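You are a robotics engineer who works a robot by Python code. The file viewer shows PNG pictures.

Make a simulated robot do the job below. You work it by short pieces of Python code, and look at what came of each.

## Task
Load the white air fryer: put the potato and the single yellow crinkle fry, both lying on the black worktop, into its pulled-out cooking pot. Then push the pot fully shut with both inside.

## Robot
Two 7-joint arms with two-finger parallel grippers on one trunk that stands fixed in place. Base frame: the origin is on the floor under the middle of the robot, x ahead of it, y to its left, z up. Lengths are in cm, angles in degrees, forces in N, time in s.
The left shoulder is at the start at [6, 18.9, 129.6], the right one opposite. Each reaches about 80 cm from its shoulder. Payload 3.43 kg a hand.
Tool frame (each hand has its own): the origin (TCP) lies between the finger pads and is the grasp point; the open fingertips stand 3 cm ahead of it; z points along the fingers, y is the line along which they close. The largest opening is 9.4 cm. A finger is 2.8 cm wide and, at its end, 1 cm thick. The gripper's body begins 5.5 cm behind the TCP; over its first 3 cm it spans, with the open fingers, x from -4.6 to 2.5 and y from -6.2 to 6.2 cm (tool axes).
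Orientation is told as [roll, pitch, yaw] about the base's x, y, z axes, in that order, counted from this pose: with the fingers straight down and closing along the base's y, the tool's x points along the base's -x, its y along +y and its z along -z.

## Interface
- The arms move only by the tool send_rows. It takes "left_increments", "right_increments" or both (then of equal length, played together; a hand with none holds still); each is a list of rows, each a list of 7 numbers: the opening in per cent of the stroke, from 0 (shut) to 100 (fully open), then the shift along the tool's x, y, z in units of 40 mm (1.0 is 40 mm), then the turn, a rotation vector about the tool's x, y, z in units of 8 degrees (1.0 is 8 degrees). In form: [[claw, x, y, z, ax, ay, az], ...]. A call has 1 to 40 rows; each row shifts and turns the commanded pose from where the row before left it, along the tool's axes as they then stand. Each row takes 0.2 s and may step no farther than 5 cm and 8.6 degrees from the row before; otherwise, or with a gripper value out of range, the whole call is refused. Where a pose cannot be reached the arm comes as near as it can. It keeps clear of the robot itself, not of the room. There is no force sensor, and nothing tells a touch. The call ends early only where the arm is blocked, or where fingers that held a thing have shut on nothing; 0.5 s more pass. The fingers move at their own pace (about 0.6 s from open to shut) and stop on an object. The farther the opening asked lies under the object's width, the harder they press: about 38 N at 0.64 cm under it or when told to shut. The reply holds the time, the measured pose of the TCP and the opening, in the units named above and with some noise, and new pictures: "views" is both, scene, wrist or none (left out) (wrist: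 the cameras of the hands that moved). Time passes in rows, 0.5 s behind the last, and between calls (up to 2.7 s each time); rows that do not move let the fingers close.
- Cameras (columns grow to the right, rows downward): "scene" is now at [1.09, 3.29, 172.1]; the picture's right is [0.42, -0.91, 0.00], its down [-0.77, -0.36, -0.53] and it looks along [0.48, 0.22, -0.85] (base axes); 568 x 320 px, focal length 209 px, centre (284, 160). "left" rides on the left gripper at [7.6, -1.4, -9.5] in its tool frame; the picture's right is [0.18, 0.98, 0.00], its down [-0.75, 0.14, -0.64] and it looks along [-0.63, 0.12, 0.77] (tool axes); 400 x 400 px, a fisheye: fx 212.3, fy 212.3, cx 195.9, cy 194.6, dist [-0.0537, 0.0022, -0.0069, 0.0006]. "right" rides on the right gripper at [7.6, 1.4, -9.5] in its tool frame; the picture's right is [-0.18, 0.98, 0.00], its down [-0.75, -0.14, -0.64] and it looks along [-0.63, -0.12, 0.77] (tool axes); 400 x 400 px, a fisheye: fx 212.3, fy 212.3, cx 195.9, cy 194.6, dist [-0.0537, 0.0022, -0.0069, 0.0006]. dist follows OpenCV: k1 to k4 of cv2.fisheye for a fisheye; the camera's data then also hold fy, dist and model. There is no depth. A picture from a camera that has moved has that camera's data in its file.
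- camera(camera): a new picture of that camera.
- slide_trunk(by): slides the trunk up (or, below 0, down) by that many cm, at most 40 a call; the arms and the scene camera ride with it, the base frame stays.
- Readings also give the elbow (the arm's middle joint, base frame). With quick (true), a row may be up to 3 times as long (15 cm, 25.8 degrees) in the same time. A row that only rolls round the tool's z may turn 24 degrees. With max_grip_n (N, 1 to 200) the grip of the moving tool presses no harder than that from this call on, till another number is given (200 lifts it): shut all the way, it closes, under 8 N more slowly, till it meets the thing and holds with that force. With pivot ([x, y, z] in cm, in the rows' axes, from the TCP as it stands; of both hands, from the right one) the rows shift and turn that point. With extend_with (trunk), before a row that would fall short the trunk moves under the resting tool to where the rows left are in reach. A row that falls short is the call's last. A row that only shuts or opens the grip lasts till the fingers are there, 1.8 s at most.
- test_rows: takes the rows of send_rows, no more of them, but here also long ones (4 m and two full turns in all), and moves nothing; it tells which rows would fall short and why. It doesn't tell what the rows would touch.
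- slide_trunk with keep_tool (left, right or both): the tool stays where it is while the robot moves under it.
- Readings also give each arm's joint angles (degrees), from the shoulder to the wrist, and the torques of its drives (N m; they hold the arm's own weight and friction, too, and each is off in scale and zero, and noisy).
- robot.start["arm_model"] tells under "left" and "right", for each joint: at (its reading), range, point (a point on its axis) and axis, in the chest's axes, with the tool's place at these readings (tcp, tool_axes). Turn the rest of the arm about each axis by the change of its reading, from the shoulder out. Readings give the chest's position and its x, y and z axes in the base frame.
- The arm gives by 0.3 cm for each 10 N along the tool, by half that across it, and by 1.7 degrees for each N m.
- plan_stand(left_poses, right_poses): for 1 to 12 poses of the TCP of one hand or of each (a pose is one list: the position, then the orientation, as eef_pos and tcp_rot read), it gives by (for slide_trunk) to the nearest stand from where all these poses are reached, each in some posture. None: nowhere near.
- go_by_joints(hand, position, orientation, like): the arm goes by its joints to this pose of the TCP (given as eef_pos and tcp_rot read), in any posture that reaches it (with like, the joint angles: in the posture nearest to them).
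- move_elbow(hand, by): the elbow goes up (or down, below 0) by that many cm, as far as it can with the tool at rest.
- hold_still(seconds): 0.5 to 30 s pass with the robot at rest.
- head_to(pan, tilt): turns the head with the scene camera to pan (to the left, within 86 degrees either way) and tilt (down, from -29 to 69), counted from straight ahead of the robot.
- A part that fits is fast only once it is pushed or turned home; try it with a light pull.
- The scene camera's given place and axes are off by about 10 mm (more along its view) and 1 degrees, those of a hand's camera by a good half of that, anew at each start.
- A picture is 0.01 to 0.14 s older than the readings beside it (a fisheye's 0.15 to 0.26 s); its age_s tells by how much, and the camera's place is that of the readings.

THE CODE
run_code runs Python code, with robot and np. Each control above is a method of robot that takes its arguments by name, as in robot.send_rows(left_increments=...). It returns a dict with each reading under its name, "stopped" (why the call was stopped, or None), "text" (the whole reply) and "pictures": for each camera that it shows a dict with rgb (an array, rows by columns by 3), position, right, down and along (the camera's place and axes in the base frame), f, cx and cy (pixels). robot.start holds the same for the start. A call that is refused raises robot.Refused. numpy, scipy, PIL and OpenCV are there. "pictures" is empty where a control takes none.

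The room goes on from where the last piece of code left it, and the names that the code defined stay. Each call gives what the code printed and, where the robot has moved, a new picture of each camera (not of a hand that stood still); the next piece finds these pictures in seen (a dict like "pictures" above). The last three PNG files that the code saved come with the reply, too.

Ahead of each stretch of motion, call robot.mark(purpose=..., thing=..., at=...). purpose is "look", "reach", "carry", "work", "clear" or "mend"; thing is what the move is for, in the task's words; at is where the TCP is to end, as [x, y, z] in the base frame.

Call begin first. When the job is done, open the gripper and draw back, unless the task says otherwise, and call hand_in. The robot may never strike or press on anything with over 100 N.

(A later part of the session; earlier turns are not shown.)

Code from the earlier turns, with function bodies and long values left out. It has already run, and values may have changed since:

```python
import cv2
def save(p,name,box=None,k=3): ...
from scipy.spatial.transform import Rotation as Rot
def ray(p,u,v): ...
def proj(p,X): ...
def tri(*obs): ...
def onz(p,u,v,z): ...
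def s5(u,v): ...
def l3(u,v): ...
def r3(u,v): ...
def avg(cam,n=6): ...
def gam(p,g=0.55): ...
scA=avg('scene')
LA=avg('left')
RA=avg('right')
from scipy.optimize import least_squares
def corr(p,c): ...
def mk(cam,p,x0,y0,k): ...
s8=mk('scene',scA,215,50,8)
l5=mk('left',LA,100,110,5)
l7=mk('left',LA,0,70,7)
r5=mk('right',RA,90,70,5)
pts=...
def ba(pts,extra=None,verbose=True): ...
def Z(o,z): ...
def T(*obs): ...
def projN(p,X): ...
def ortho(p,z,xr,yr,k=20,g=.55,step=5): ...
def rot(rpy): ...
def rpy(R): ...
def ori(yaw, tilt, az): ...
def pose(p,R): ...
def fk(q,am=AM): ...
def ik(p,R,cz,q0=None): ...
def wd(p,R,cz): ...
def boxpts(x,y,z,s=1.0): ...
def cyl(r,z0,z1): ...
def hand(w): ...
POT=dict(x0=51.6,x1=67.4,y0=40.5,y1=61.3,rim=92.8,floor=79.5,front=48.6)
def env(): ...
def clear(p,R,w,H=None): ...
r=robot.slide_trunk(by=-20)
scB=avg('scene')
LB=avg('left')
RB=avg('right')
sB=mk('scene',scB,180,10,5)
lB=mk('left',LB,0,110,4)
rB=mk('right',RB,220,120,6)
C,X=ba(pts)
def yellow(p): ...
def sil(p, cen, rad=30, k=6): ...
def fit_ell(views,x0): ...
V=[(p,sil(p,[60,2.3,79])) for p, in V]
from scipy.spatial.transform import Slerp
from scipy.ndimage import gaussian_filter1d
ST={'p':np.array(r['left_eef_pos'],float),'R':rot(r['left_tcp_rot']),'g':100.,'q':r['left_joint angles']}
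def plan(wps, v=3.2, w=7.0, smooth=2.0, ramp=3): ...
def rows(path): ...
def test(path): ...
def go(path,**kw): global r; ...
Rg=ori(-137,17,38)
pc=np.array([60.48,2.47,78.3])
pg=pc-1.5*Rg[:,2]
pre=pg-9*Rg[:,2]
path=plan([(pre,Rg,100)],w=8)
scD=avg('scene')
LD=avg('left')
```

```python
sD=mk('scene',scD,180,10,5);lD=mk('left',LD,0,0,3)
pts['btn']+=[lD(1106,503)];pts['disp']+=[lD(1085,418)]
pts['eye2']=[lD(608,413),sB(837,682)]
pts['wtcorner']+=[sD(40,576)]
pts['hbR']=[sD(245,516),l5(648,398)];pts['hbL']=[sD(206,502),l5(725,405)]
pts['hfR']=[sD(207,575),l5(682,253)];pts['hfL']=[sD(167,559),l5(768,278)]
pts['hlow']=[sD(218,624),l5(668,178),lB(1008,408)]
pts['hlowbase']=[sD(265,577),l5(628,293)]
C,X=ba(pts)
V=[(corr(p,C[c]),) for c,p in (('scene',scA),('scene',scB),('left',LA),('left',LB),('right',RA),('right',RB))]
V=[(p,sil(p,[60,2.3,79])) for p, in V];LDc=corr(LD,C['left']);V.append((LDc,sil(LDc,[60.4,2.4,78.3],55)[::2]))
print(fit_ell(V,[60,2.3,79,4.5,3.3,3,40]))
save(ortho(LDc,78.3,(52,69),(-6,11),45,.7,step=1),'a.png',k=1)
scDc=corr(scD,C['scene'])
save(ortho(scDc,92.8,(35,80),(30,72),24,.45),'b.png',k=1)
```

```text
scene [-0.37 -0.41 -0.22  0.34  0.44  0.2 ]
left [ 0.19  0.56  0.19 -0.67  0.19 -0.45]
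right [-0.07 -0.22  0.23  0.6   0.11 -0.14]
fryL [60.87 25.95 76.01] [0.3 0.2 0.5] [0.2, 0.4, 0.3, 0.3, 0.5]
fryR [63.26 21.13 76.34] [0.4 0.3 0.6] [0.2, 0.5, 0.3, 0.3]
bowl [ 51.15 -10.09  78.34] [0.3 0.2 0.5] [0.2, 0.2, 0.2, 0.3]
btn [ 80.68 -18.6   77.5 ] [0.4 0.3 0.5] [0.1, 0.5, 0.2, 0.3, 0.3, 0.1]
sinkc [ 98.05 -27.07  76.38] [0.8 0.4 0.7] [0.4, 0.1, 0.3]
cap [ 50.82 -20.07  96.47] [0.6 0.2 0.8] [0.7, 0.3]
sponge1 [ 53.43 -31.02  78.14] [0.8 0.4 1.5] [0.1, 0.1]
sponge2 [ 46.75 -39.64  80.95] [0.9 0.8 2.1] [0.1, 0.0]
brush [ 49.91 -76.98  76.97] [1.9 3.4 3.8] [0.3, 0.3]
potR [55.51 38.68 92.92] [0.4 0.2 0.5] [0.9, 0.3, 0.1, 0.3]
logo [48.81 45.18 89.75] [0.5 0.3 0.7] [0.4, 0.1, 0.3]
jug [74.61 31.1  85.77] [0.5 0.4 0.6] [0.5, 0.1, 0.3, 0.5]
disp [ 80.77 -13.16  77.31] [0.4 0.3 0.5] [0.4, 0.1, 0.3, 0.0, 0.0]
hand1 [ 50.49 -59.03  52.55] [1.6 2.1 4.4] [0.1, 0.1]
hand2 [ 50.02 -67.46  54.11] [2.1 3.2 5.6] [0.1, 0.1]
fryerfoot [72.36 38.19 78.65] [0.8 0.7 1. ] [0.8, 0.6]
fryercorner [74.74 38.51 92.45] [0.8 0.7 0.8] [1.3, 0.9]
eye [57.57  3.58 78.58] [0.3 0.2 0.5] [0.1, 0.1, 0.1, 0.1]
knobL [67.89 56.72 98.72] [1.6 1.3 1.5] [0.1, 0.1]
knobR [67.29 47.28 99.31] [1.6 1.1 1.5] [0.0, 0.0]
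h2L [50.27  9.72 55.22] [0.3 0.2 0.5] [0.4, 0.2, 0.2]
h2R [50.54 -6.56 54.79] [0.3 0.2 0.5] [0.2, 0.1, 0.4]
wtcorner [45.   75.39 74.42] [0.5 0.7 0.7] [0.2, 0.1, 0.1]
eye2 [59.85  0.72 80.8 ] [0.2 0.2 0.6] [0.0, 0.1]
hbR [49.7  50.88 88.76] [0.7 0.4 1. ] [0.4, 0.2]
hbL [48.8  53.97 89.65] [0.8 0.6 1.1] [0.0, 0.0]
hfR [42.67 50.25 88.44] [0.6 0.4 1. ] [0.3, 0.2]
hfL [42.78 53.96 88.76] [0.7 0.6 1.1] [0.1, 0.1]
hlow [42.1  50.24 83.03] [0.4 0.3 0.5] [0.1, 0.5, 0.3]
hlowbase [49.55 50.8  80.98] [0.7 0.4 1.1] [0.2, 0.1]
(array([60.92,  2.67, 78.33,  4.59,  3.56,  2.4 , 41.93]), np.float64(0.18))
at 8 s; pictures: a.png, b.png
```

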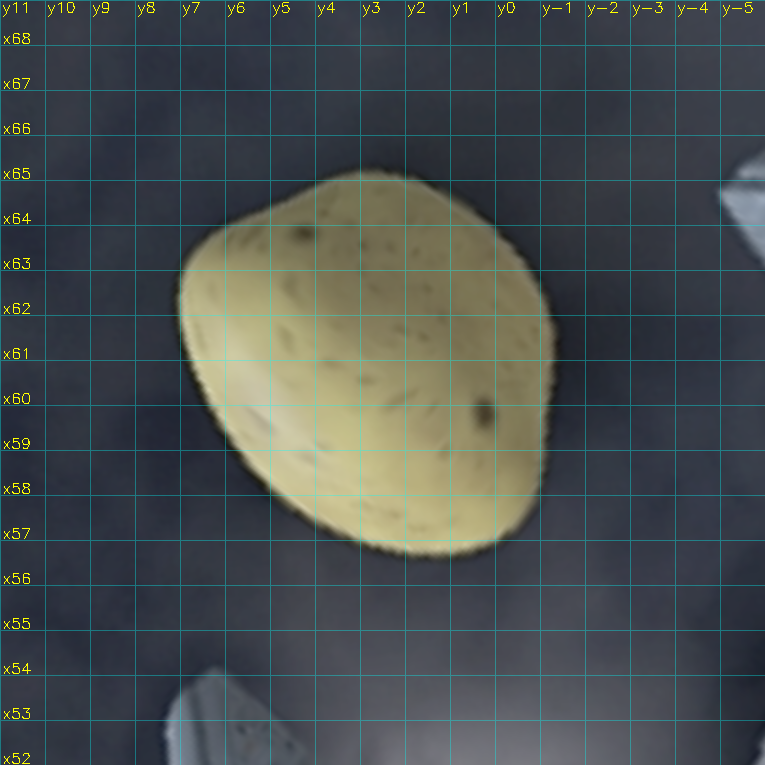

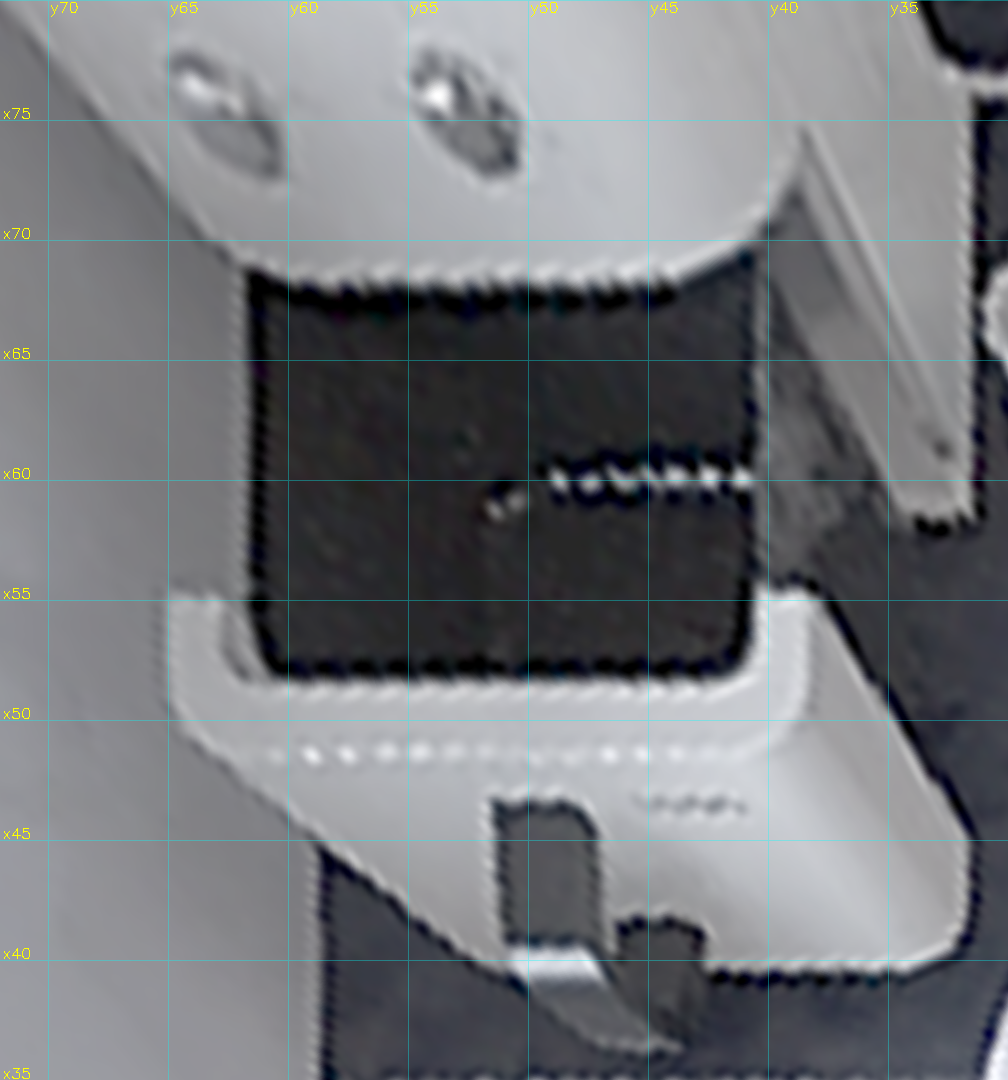

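```python
pD=np.array(r['left_eef_pos']);RD=rot(r['left_tcp_rot'])
tips=[((1.4,-4.7,3),(375,381)),((-1.4,-4.7,3),(374,485)),((1.4,4.7,3),(800,452)),((-1.4,4.7,3),(757,545))]
for t,uv in tips: print(t,uv,((proj(LD,pD+RD@t)+.5)*3).round(),((proj(LDc,pD+RD@t)+.5)*3).round())
print(RD.T@(np.array([60.95,2.67,78.33])-pD))
```

```text
(1.4, -4.7, 3) (375, 381) [401. 406.] [391. 371.]
(-1.4, -4.7, 3) (374, 485) [397. 509.] [387. 477.]
(1.4, 4.7, 3) (800, 452) [803. 475.] [796. 445.]
(-1.4, 4.7, 3) (757, 545) [764. 566.] [757. 538.]
[ 0.29064438  0.05258574 10.78661025]
at 8 s; pictures: none, as the robot has not moved
```

```python
pc=np.array([61.05,2.65,78.33]);pg=pc-1.5*Rg[:,2];print(pg)
robot.mark(purpose="reach",thing="potato",at=[float(v) for v in pg])
path=plan([(pg,Rg,100)],v=2.2,ramp=2)
path+=[(pg,Rg,0.)]
go(path,max_grip_n=20)
LE=avg('left',3);save(gam(LE,.7),'b.png',None,2)
```

```text
[60.70441193  2.37999701 79.76445713]
stopped None | pos [60.6   2.4  79.87] err [-0.1   0.02  0.11] rot err [-0.   0.2  0.1] w 7.19 
 q [-22.0, 71.3, 5.0, 55.3, -22.2, 42.0, -99.1] tq [0.36, -16.47, -7.48, -5.42, -0.25, -0.31, -0.09] chest [0.21, -0.06, 109.49]
at 12 s; pictures: scene, left, b.png
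```

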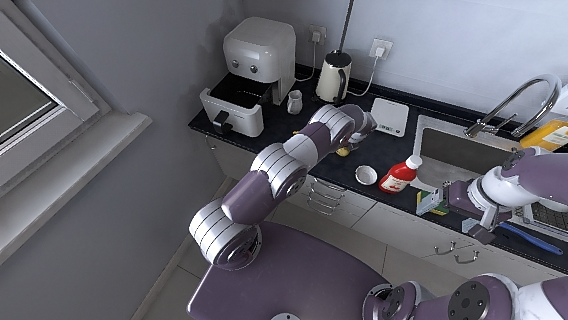

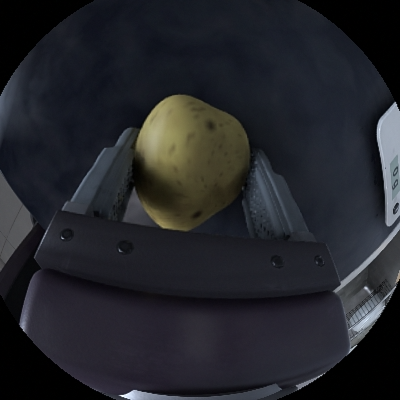

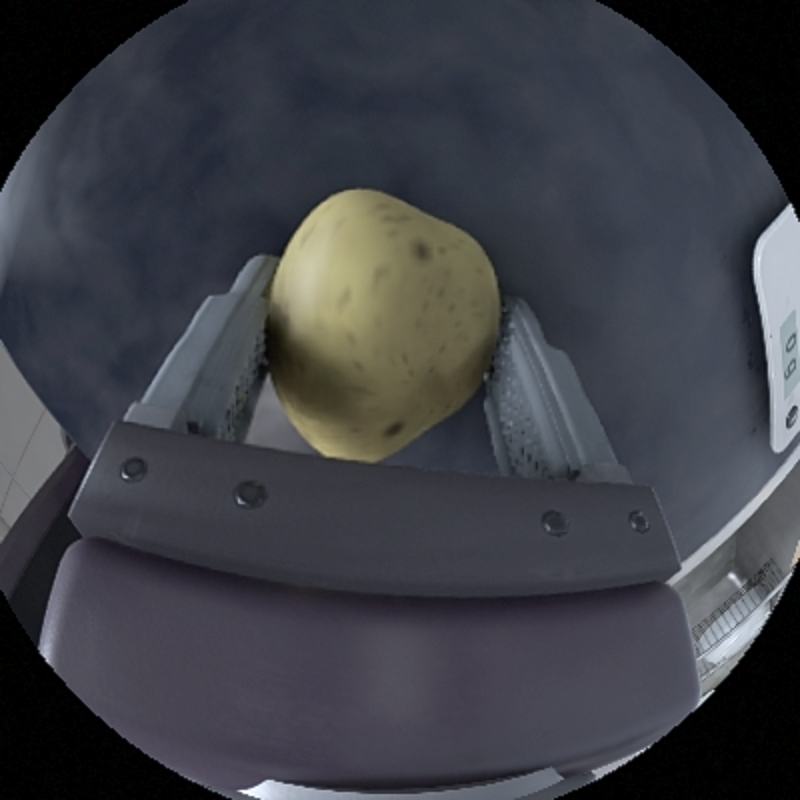

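```python
POT.update(x0=51.9,x1=68.0,y0=41.2,y1=62.4,rim=92.9,front=48.7)
def ell(ax,c,R=np.eye(3)):
    u=np.random.RandomState(0).randn(300,3);u/=np.linalg.norm(u,axis=1)[:,None];return (u*ax)@R.T+c
pot_t=(ell([4.6,3.6,2.5],[60.92,2.67,78.33],Rot.from_euler('z',42,degrees=True).as_matrix())-np.array(r['left_eef_pos']))@Rg
H=hand(8.8);H['potato']=pot_t
for yaw in (-75,-82,-90,-97):
  for t,az in ((22,30),(22,45),(25,45),(25,60),(30,65),(33,75)):
    R=ori(yaw,t,az);lowf=(H['fing']@R.T)[:,2].min();lowp=(pot_t@R.T)[:,2].min();z=79.5+.4-min(lowf,lowp)
    best=max(((clear(np.array([x,y,z]),R,0,H)[0],float(x),y) for x in np.arange(59,65,.5) for y in (48,49,50,51,52,53,54) if wd([x,y,z],R,109.5)<57),default=None)
    if best: print(yaw,t,az,round(lowf,1),round(lowp,1),best)
```

```text
-75 22 30 -4.9 -4.2 ((0.9, 'body', 'front'), 62.0, 50)
-75 22 45 -4.8 -4.1 ((0.4, 'body', 'right'), 61.5, 50)
-75 25 45 -5.0 -4.1 ((1.1, 'body', 'front'), 62.0, 51)
-75 25 60 -4.8 -4.1 ((0.5, 'body', 'front'), 60.5, 52)
-75 30 65 -4.9 -4.0 ((0.9, 'body', 'front'), 61.0, 53)
-75 33 75 -4.6 -4.1 ((0.6, 'body', 'front'), 60.0, 53)
-82 22 30 -4.9 -4.2 ((1.0, 'body', 'front'), 62.0, 50)
-82 22 45 -4.7 -4.1 ((0.9, 'body', 'right'), 61.5, 50)
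-82 25 45 -4.9 -4.1 ((1.2, 'body', 'front'), 62.0, 51)
-82 25 60 -4.6 -4.0 ((0.9, 'body', 'right'), 61.0, 51)
-82 30 65 -4.7 -4.0 ((1.1, 'body', 'right'), 61.5, 52)
-82 33 75 -4.4 -4.0 ((0.8, 'body', 'front'), 60.0, 53)
-90 22 30 -4.8 -4.1 ((1.3, 'body', 'right'), 62.5, 49)
-90 22 45 -4.6 -4.0 ((1.3, 'body', 'front'), 61.5, 50)
-90 25 45 -4.8 -4.1 ((1.4, 'body', 'front'), 62.0, 51)
-90 25 60 -4.4 -4.0 ((1.3, 'body', 'front'), 61.0, 51)
-90 30 65 -4.4 -4.0 ((1.2, 'body', 'front'), 61.0, 53)
-90 33 75 -4.0 -4.0 ((0.8, 'wrist', 'right'), 60.0, 53)
-97 22 30 -4.7 -4.1 ((1.0, 'body', 'right'), 62.5, 49)
-97 22 45 -4.4 -4.0 ((0.9, 'body', 'front'), 61.5, 50)
-97 25 45 -4.6 -4.0 ((1.1, 'body', 'front'), 62.0, 51)
-97 25 60 -4.2 -4.0 ((0.9, 'body', 'right'), 61.0, 51)
-97 30 65 -4.1 -4.0 ((1.0, 'body', 'front'), 61.0, 53)
-97 33 75 -3.7 -4.0 ((0.7, 'body', 'front'), 60.0, 53)
at 12 s; pictures: none, as the robot has not moved
```

```python
Rp=ori(-90,25,43);pp=np.array([62,50.5,84.8]);pa=np.array([58.3,50,101.])
Hc=hand(7.3);Hc['potato']=pot_t
wps=[(pg+[-1,0.5,8],Rg,0),([57,24,101.5],ori(-108,23,41),0),(pa,Rp,0)]
path=plan(wps,smooth=3.5)
print(min(clear(p,R,0,Hc)[0] for p,R,g in path))
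full=plan(wps+[(pp,Rp,0)],smooth=1.)
print([clear(p,R,0,Hc)[0] for p,R,g in full[-8:]])
test(path);test(full)
```

```text
(2.5, 'fing', 'knobs')
[(2.5, 'fing', 'knobs'), (2.0, 'fing', 'knobs'), (1.8, 'fing', 'knobs'), (2.1, 'fing', 'knobs'), (1.7, 'body', 'front'), (1.5, 'body', 'front'), (1.3, 'body', 'front'), (1.3, 'body', 'front')]
22 every row is in reach
27 every row is in reach
at 12 s; pictures: scene
```

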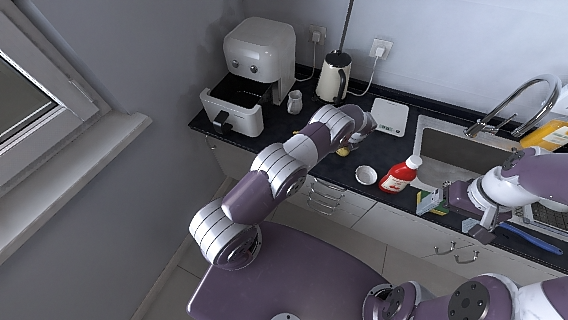

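```python
pa=np.array([57.8,50,100.5])
wps=[(pg+[-1,0.5,8],Rg,0),([57,24,101.5],ori(-108,23,41),0),(pa,Rp,0)]
robot.mark(purpose="carry",thing="potato",at=[float(v) for v in pp])
go(plan(wps,smooth=3.5))
scF=avg('scene');LF=avg('left',8)
save(gam(scF),'a.png',(170,10,370,170),6)
save(gam(LF,.5),'b.png',None,3)
```

```text
stopped None | pos [ 57.85  49.82 100.45] err [ 0.05 -0.18 -0.05] rot err [0.  0.  0.1] w 7.18 
 q [28.8, 46.4, 3.7, 66.1, -9.6, 39.7, -112.6] tq [-0.07, -16.46, -8.47, -6.99, -0.41, -0.97, 0.02] chest [0.17, 0.12, 109.61]
at 17 s; pictures: scene, left, a.png, b.png
```

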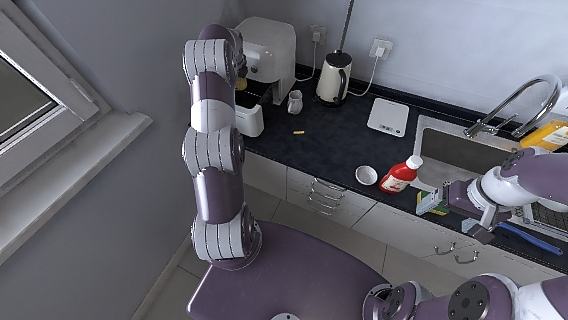

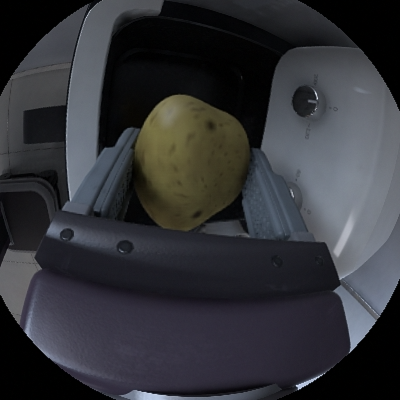

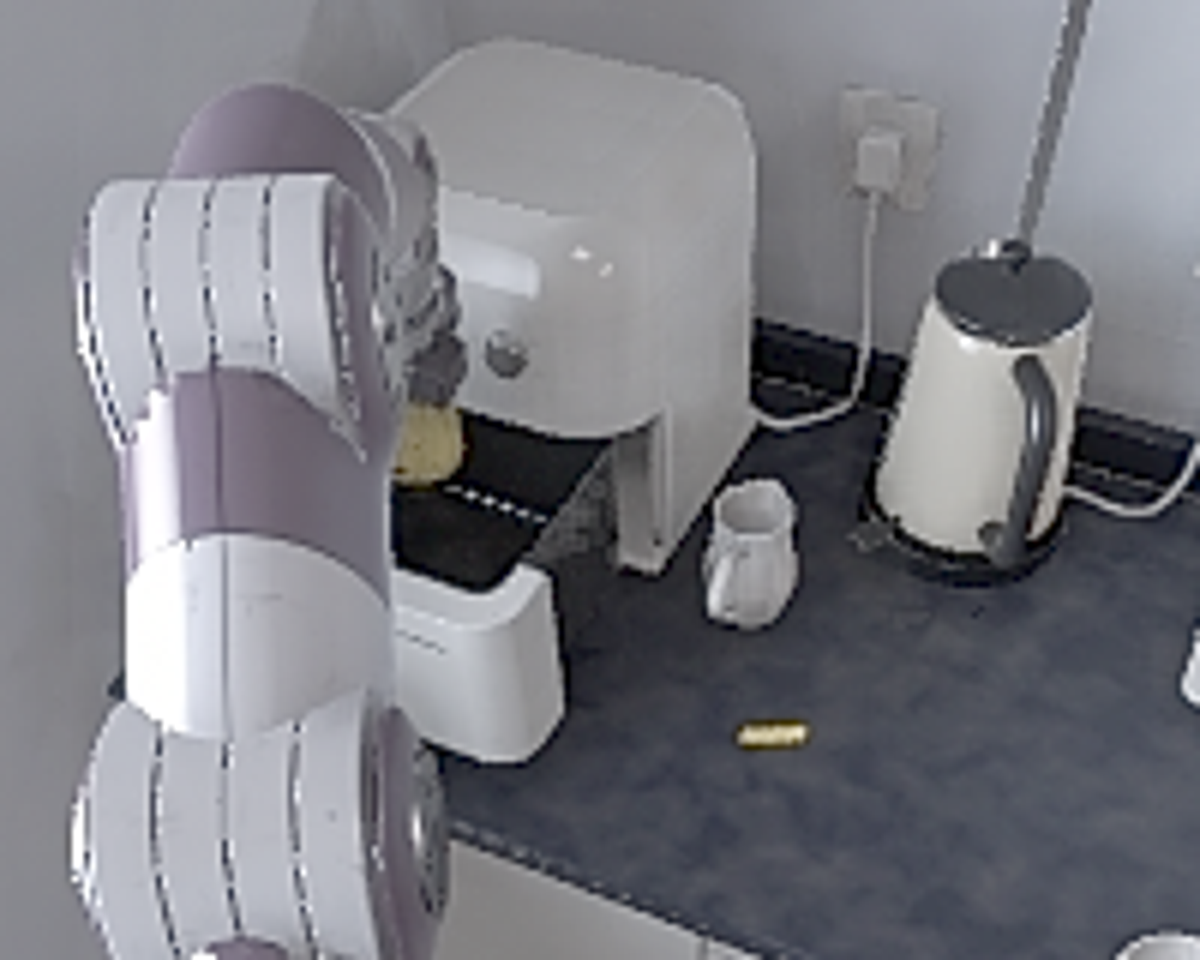

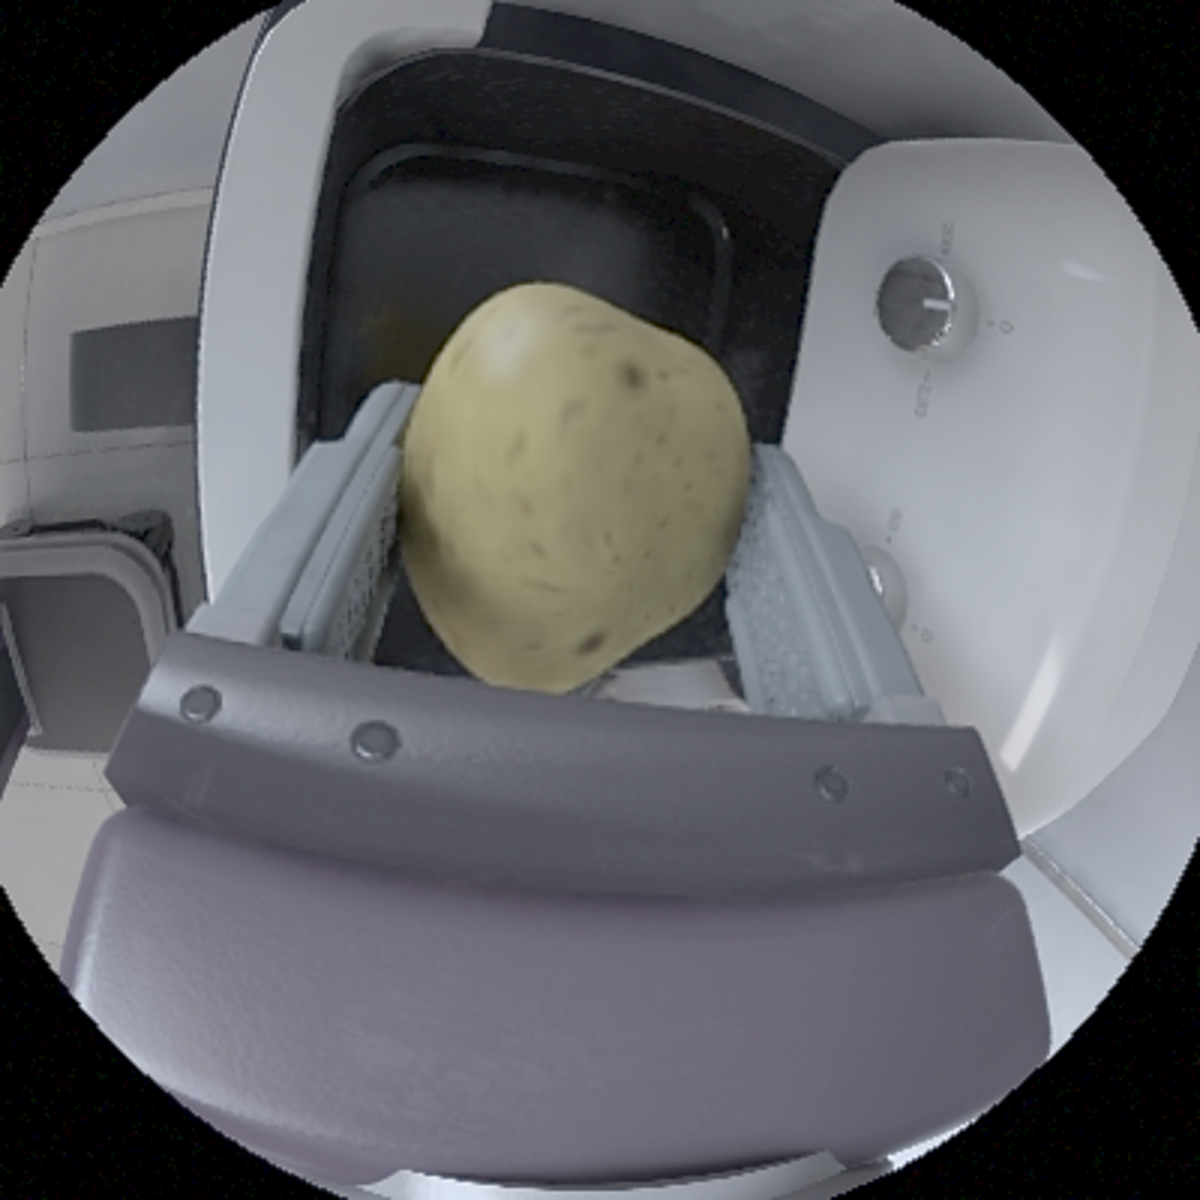

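```python
lF=mk('left',LF,0,0,3)
pts['knobL']+=[lF(918,304)]
pts['hfL']+=[lF(72,333)];pts['hfR']+=[lF(72,431)]
pts['potLin']=[lF(492,2),sD(152,397)]
def extra(C,X):
    q=corr(LD,C['left'])
    return np.concatenate([(proj(q,pD+RD@t)-(np.array(uv)/3-.5))/3. for t,uv in tips])
pts.pop('potLin')
C,X=ba(pts,extra)
LFc=corr(LF,C['left']);print(LFc['position'])
save(np.hstack([ortho(LFc,92.9,(40,78),(36,70),20,.45,2),ortho(corr(scD,C['scene']),92.9,(40,78),(36,70),20,.45,2)]),'a.png',k=1)
save(ortho(LFc,79.5,(45,80),(36,70),24,.4,2),'b.png',k=1)
for z in (82,81,80,79,78): print(z,Z(lF(722,280),z),Z(sD(360,415),z),Z(lF(715,215),z),Z(sD(288,408),z),Z(l5(675,595),z))
```

```text
scene [-0.45 -0.36  0.02  0.27  0.47  0.22]
left [ 0.29  0.3   0.52 -0.75  0.11 -0.4 ]
right [-0.07 -0.34  0.38  0.67  0.08 -0.16]
fryL [60.86 25.99 75.71] [0.3 0.2 0.4] [0.3, 0.5, 0.3, 0.3, 0.5]
fryR [63.23 21.13 76.06] [0.4 0.3 0.5] [0.2, 0.5, 0.3, 0.3]
bowl [ 51.16 -10.07  77.96] [0.3 0.2 0.4] [0.2, 0.2, 0.2, 0.3]
btn [ 80.74 -18.61  77.11] [0.3 0.3 0.4] [0.1, 0.6, 0.2, 0.3, 0.2, 0.2]
sinkc [ 97.99 -27.09  76.1 ] [0.7 0.4 0.6] [0.4, 0.1, 0.3]
cap [ 50.86 -20.07  96.14] [0.6 0.2 0.8] [0.7, 0.4]
sponge1 [ 53.46 -31.06  77.75] [0.8 0.4 1.5] [0.1, 0.1]
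sponge2 [ 46.82 -39.74  80.47] [0.9 0.8 2. ] [0.1, 0.0]
brush [ 49.77 -76.84  76.91] [1.9 3.4 3.8] [0.3, 0.3]
potR [55.51 38.72 92.61] [0.3 0.1 0.4] [0.9, 0.4, 0.2, 0.3]
logo [48.81 45.21 89.45] [0.5 0.2 0.7] [0.3, 0.1, 0.2]
jug [74.58 31.1  85.49] [0.5 0.4 0.5] [0.5, 0.1, 0.3, 0.5]
disp [ 80.82 -13.16  76.93] [0.3 0.3 0.4] [0.4, 0.1, 0.3, 0.1, 0.1]
hand1 [ 50.5  -59.16  52.09] [1.6 2.1 4.4] [0.1, 0.1]
hand2 [ 50.03 -67.63  53.61] [2.  3.2 5.5] [0.1, 0.1]
fryerfoot [72.31 38.17 78.38] [0.8 0.7 0.9] [0.8, 0.6]
fryercorner [74.72 38.51 92.16] [0.8 0.7 0.8] [1.3, 0.9]
eye [57.59  3.59 78.2 ] [0.3 0.2 0.4] [0.2, 0.1, 0.1, 0.1]
knobL [67.74 56.62 98.54] [0.5 0.2 0.4] [0.1, 0.1, 0.0]
knobR [67.25 47.27 99.04] [1.6 1.1 1.5] [0.0, 0.0]
h2L [50.29  9.77 54.86] [0.2 0.2 0.4] [0.3, 0.2, 0.2]
h2R [50.54 -6.54 54.4 ] [0.2 0.2 0.4] [0.2, 0.1, 0.3]
wtcorner [45.12 75.48 73.99] [0.5 0.6 0.6] [0.3, 0.1, 0.2]
eye2 [59.98  0.72 80.35] [0.1 0.1 0.5] [0.0, 0.0]
hbR [49.68 50.88 88.5 ] [0.7 0.4 0.9] [0.4, 0.2]
hbL [48.76 53.95 89.41] [0.8 0.5 1. ] [0.0, 0.0]
hfR [42.52 50.13 88.45] [0.1 0.1 0.3] [0.3, 0.3, 0.1]
hfL [42.62 53.78 88.78] [0.1 0.1 0.3] [0.2, 0.2, 0.1]
hlow [42.18 50.32 82.6 ] [0.3 0.2 0.4] [0.2, 0.4, 0.3]
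hlowbase [49.55 50.81 80.7 ] [0.7 0.4 1. ] [0.1, 0.1]
[ 53.57130486  53.96147649 110.61666415]
82 [71.43 57.54 82.  ] [70.9  52.69 82.  ] [70.44 61.02 82.  ] [68.8  59.74 82.  ] [69.29 59.46 82.  ]
81 [72.06 57.67 81.  ] [71.89 53.39 81.  ] [71.03 61.27 81.  ] [69.76 60.54 81.  ] [70.41 59.96 81.  ]
80 [72.68 57.79 80.  ] [72.88 54.09 80.  ] [71.62 61.51 80.  ] [70.72 61.34 80.  ] [71.52 60.47 80.  ]
79 [73.3  57.92 79.  ] [73.87 54.79 79.  ] [72.21 61.76 79.  ] [71.69 62.13 79.  ] [72.64 60.97 79.  ]
78 [73.93 58.04 78.  ] [74.86 55.48 78.  ] [72.8 62.  78. ] [72.65 62.93 78.  ] [73.75 61.48 78.  ]
at 17 s; pictures: a.png, b.png
```

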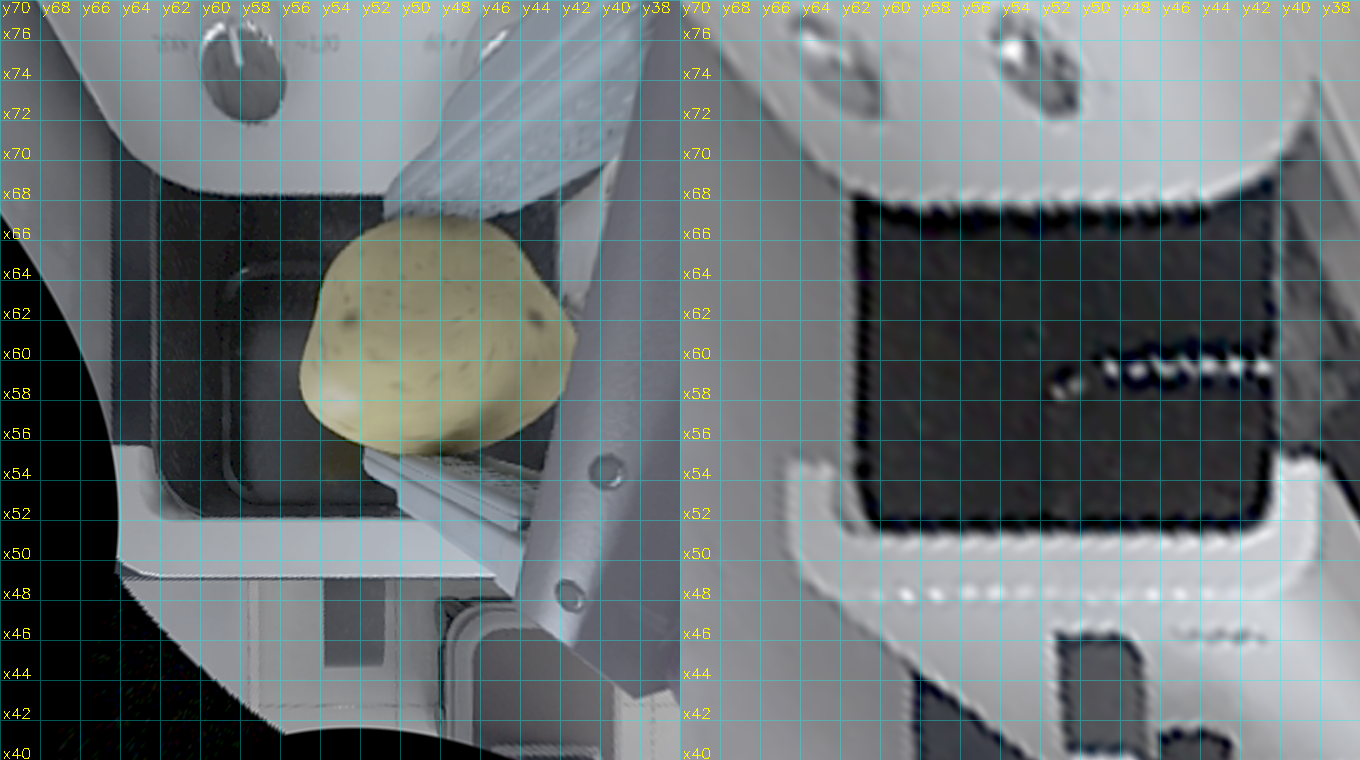

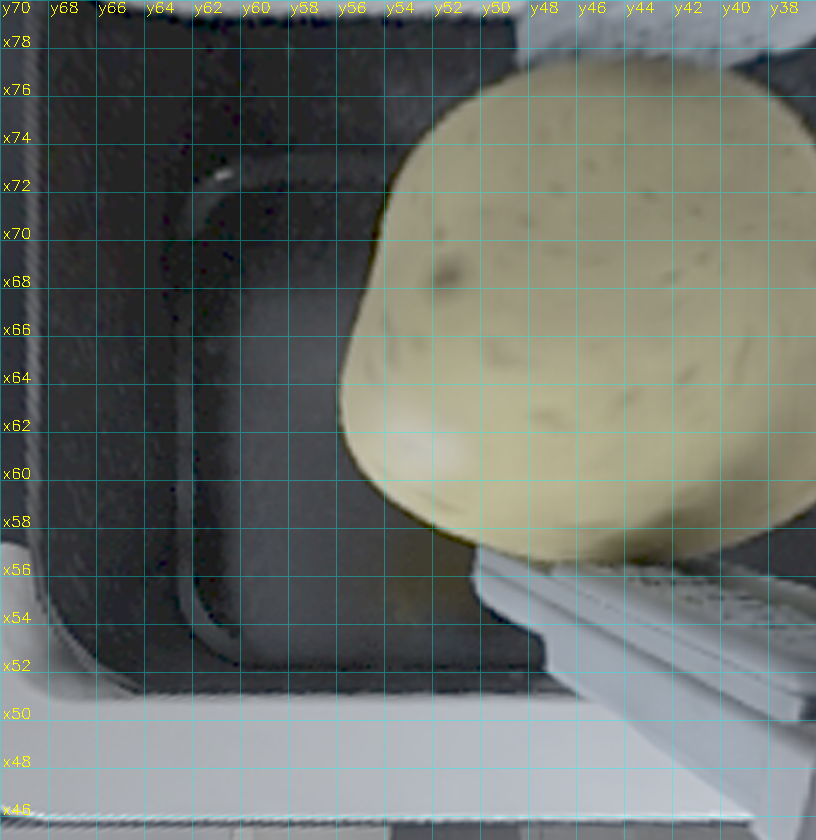

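```python
POT.update(x0=52.3,x1=68.3,y0=41.3,y1=62.7,rim=92.6,front=48.9)
pp=np.array([62.4,50.6,85.7])
path=plan([(pp,Rp,0)],v=2.2,ramp=3)
print([clear(p,R,0,Hc)[0] for p,R,g in path])
t=robot.test_rows(left_increments=rows(path))['text'];print(t)
if 'every row' in t:
    go(path)
    LG=avg('left',8);save(gam(LG,.45),'b.png',None,3)
```

```text
[(3.1, 'fing', 'knobs'), (2.9, 'fing', 'knobs'), (2.6, 'fing', 'knobs'), (2.3, 'fing', 'knobs'), (2.2, 'fing', 'knobs'), (2.3, 'fing', 'knobs'), (1.8, 'body', 'front'), (1.7, 'body', 'front'), (1.6, 'body', 'front'), (1.6, 'body', 'front'), (1.7, 'body', 'front')]
every row is in reach
stopped None | pos [62.45 50.43 85.67] err [ 0.05 -0.17 -0.03] rot err [0.  0.2 0.2] w 7.18 
 q [27.1, 71.2, 3.1, 47.2, -11.9, 34.9, -108.6] tq [0.88, -18.84, -8.98, -6.87, -0.45, -0.92, 0.02] chest [0.22, 0.13, 109.61]
at 20 s; pictures: scene, left, b.png
```

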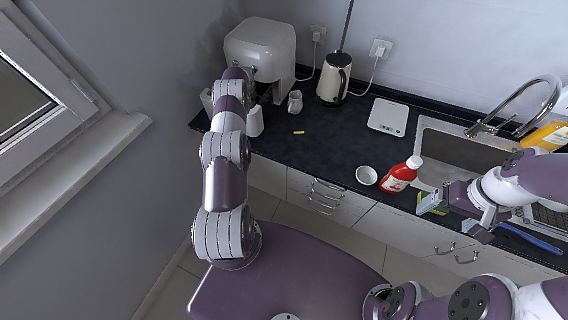

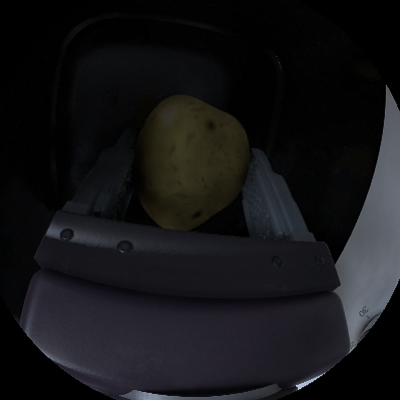

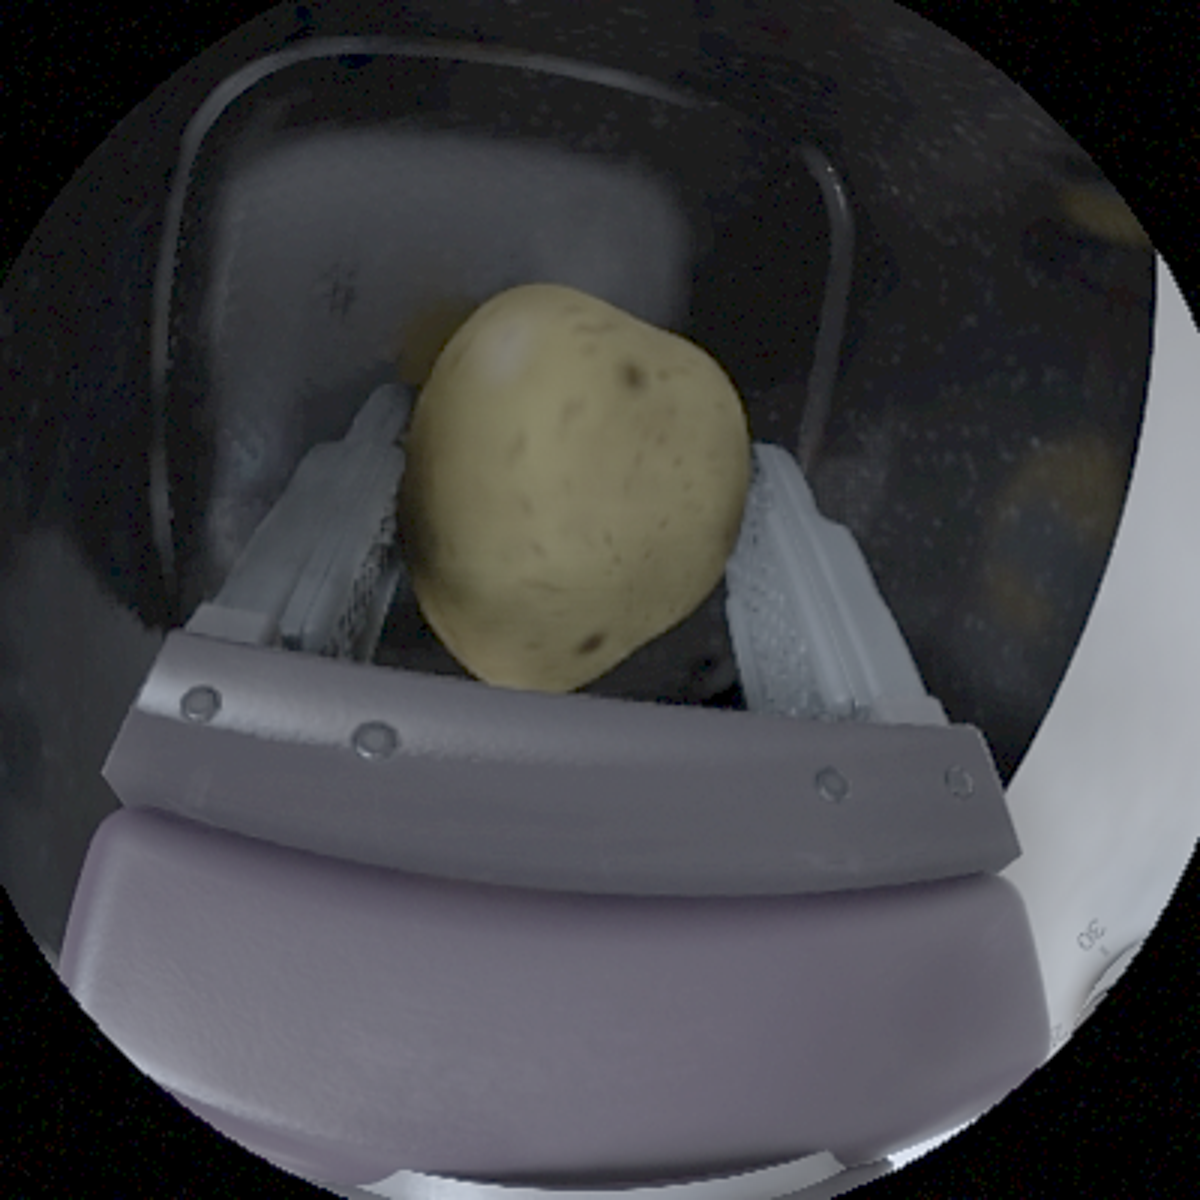

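```python
lG=mk('left',LG,0,0,3)
print(T(lF(722,226),lG(832,175)))
for z in (82,81,80,79,78,77): print(z,'left',Z(lF(500,157),z)[1],Z(lG(450,50),z)[1],'back',Z(lF(722,280),z)[0],Z(lG(835,310),z)[0],'front',Z(lF(335,250),z)[0],Z(lG(163,310),z)[0])
for dz in (1,1.5,2): print(dz,clear(pp+[0.1,0.2,-dz],Rp,0,H))
test(plan([(pp+[0.1,0.2,-1.8],Rp,0)],v=1))
```

```text
(array([71.8 , 61.14, 80.23]), [0.3, 0.3])
82 left 61.64 61.12 back 71.43 70.85 front 52.39 53.79
81 left 61.91 61.58 back 72.06 71.76 front 52.35 53.47
80 left 62.18 62.05 back 72.68 72.67 front 52.31 53.15
79 left 62.45 62.52 back 73.3 73.57 front 52.27 52.83
78 left 62.71 62.98 back 73.93 74.48 front 52.23 52.51
77 left 62.98 63.45 back 74.55 75.39 front 52.19 52.19
1 [(1.4, 'body', 'front'), (1.9, 'body', 'right'), (2.0, 'body', 'right2')]
1.5 [(1.4, 'body', 'front'), (1.9, 'body', 'right'), (1.9, 'wrist', 'right')]
2 [(1.3, 'body', 'front'), (1.8, 'body', 'right'), (1.8, 'wrist', 'right')]
5 every row is in reach
at 20 s; pictures: scene
```

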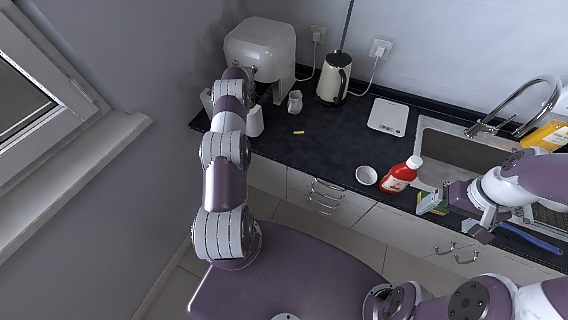

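```python
p2=pp+[0.1,0.1,-1.5]
path=plan([(p2,Rp,0)],v=1.2,ramp=1)+[(p2,Rp,80.),(p2,Rp,87.),(p2,Rp,94.)]
go(path)
LH=avg('left',4);save(gam(LH,.45),'b.png',None,2)
fl,fr=X['fryL'],X['fryR'];print(fl,fr,np.degrees(np.arctan2(*(fr-fl)[[1,0]])))
for t,az in [(10,-63),(15,-63),(12,-45),(15,-50),(8,-30),(12,100),(15,105),(20,110)]:
    Rf=ori(-63,t,az);pf=np.array([62,23.5,75.7])-3*Rf[:,2];print(t,az,ik(pf,Rf,109.6,[5,70,0,55,0,45,-70]),wd(pf,Rf,109.6),clear(pf,Rf,4)[0],round(np.degrees(np.arcsin(Rf[2,1])),1))
```

```text
stopped None | pos [62.6  50.66 84.25] err [ 0.1  -0.04  0.05] rot err [-0.1  0.1  0. ] w 8.86 
 q [27.1, 74.1, 2.6, 44.9, -11.8, 35.0, -108.8] tq [0.61, -17.0, -8.53, -6.56, -0.2, -0.58, -0.09] chest [0.18, 0.1, 109.61]
[60.86196703 25.98581503 75.70535602] [63.22756487 21.13347407 76.06491583] -64.00998764304744
10 -63 (array([  8.7,  76.4,   1.2,  52.1,  12.9,  47.9, -80.2]), np.float64(0.0)) 55.8 (1.1, 'body', 'jug') -0.0
15 -63 (array([ 10.7,  74.9,   2.9,  53.7,  20.2,  46. , -87.5]), np.float64(0.0)) 55.3 (1.1, 'body', 'jug') -0.0
12 -45 (array([  8.8,  71.6,   4.6,  58. ,  15.3,  39.6, -83.1]), np.float64(0.0)) 54.2 (1.7, 'body', 'jug') 3.7
15 -50 (array([ 10.1,  71.1,   5.8,  58.2,  20.8,  39.3, -88.6]), np.float64(0.0)) 54.0 (1.7, 'body', 'jug') 3.3
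8 -30 (array([  6.7,  72.5,   3.4,  57.3,   7.4,  40.6, -75.1]), np.float64(0.0)) 54.5 (1.8, 'body', 'jug') 4.3
12 100 (array([ -0.1,  86. , -12.3,  52.7, -14.3,  55. , -54.7]), np.float64(0.65)) 57.8 (1.6, 'body', 'jug') 3.5
15 105 (array([ -1.1,  85.9, -12.3,  53.6, -17.2,  55. , -52.1]), np.float64(1.32)) 58.6 (1.7, 'body', 'jug') 3.1
20 110 (array([ -2.5,  85.8, -12.3,  55. , -21.8,  55. , -48.3]), np.float64(2.48)) 59.9 (1.5, 'body', 'jug') 2.4
at 22 s; pictures: scene, left, b.png
```

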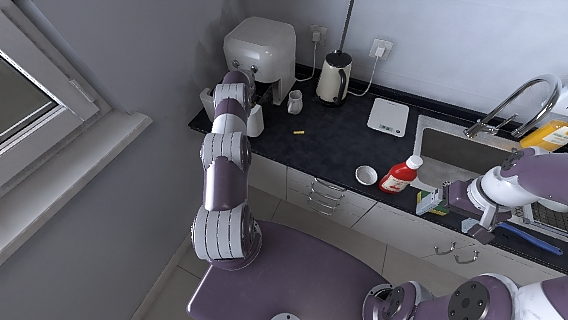

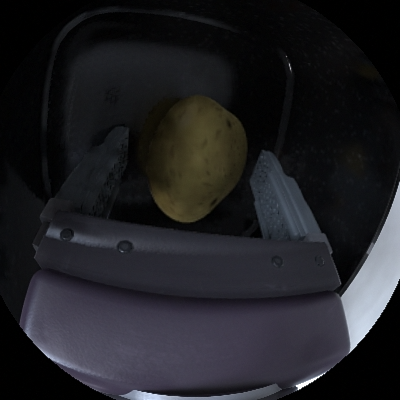

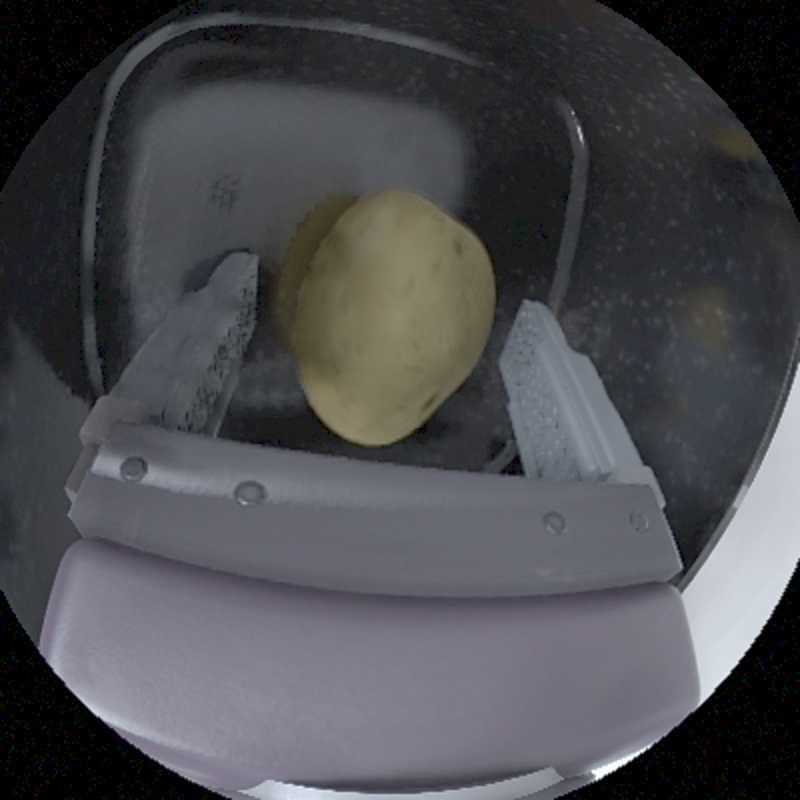

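```python
Rf=ori(-64,11,-54);fc=np.array([62.05,23.55,75.9]);pf=fc-2.9*Rf[:,2];pre=pf+[-0.5,0,6]
wps=[([61.3,50.2,88.2],Rp,94),([57.8,49.5,100.5],Rp,85),([58,37,101],ori(-80,18,25),65),([60,23,97],ori(-66,11,-35),45),(pre,Rf,45)]
path=plan(wps,smooth=2.)
cl=[clear(p,R,g*.094)[0] for p,R,g in path];print(cl)
t=robot.test_rows(left_increments=rows(path+[(pf,Rf,45)]))['text'];print(len(path),t)
if 'every row' in t and min(cl)[0]>1.2:
    robot.mark(purpose="reach",thing="yellow crinkle fry",at=[float(v) for v in pf])
    go(path)
    LI=avg('left',6);scI=avg('scene');save(gam(LI,.6),'b.png',None,3);save(gam(scI),'a.png',(170,10,370,170),6)
```

```text
[(1.3, 'body', 'front'), (1.4, 'body', 'front'), (1.2, 'fing', 'front'), (1.4, 'fing', 'front'), (1.7, 'fing', 'front'), (2.3, 'fing', 'knobs'), (2.8, 'fing', 'knobs'), (3.1, 'fing', 'knobs'), (3.5, 'fing', 'knobs'), (4.0, 'fing', 'right2'), (4.2, 'fing', 'right2'), (5.1, 'fing', 'right2'), (6.7, 'body', 'head'), (7.7, 'body', 'head'), (9.2, 'body', 'head'), (8.0, 'fing', 'jug'), (5.9, 'fing', 'jug'), (4.5, 'fing', 'jug'), (3.4, 'cam', 'right2'), (2.9, 'cam', 'right2'), (2.8, 'cam', 'right2')]
21 every row is in reach
at 22 s; pictures: scene
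```

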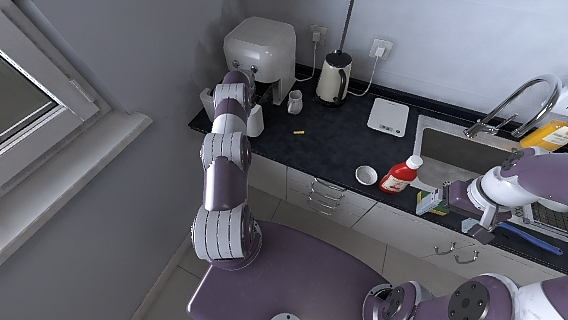

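```python
wps=[([61.7,50.4,88.2],Rp,94),([58.3,49.5,100.5],Rp,75),([58,37,101],ori(-80,18,25),60),([60,23,97],ori(-66,11,-35),45),(pre,Rf,45)]
path=plan(wps,smooth=2.)
cl=[clear(p,R,g*.094)[0] for p,R,g in path];print(cl)
t=robot.test_rows(left_increments=rows(path+[(pf,Rf,45)]))['text'];print(len(path),t)
if 'every row' in t and min(cl)[0]>1.2:
    robot.mark(purpose="reach",thing="yellow crinkle fry",at=[float(v) for v in pf])
    go(path)
    LI=avg('left',6);scI=avg('scene');save(gam(LI,.6),'b.png',None,3);save(gam(scI),'a.png',(170,10,370,170),6)
```

```text
[(1.3, 'body', 'front'), (1.6, 'body', 'front'), (1.6, 'fing', 'front'), (1.6, 'fing', 'knobs'), (1.6, 'fing', 'knobs'), (2.2, 'fing', 'knobs'), (2.8, 'fing', 'knobs'), (3.1, 'fing', 'knobs'), (3.6, 'fing', 'knobs'), (4.1, 'fing', 'right2'), (4.2, 'fing', 'right2'), (5.1, 'fing', 'right2'), (6.7, 'body', 'head'), (7.7, 'body', 'head'), (9.2, 'body', 'head'), (8.0, 'fing', 'jug'), (5.8, 'fing', 'jug'), (4.5, 'fing', 'jug'), (3.4, 'cam', 'right2'), (2.9, 'cam', 'right2'), (2.8, 'cam', 'right2')]
21 every row is in reach
stopped None | pos [61.28 23.78 84.83] err [ 0.06 -0.22  0.08] rot err [-0.  -0.1 -0. ] w 4.39 
 q [8.8, 61.6, 8.8, 58.1, 13.5, 47.1, -81.5] tq [0.71, -15.93, -7.94, -5.8, 0.1, -0.14, -0.07] chest [0.18, 0.02, 109.54]
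at 27 s; pictures: scene, left, b.png, a.png
```

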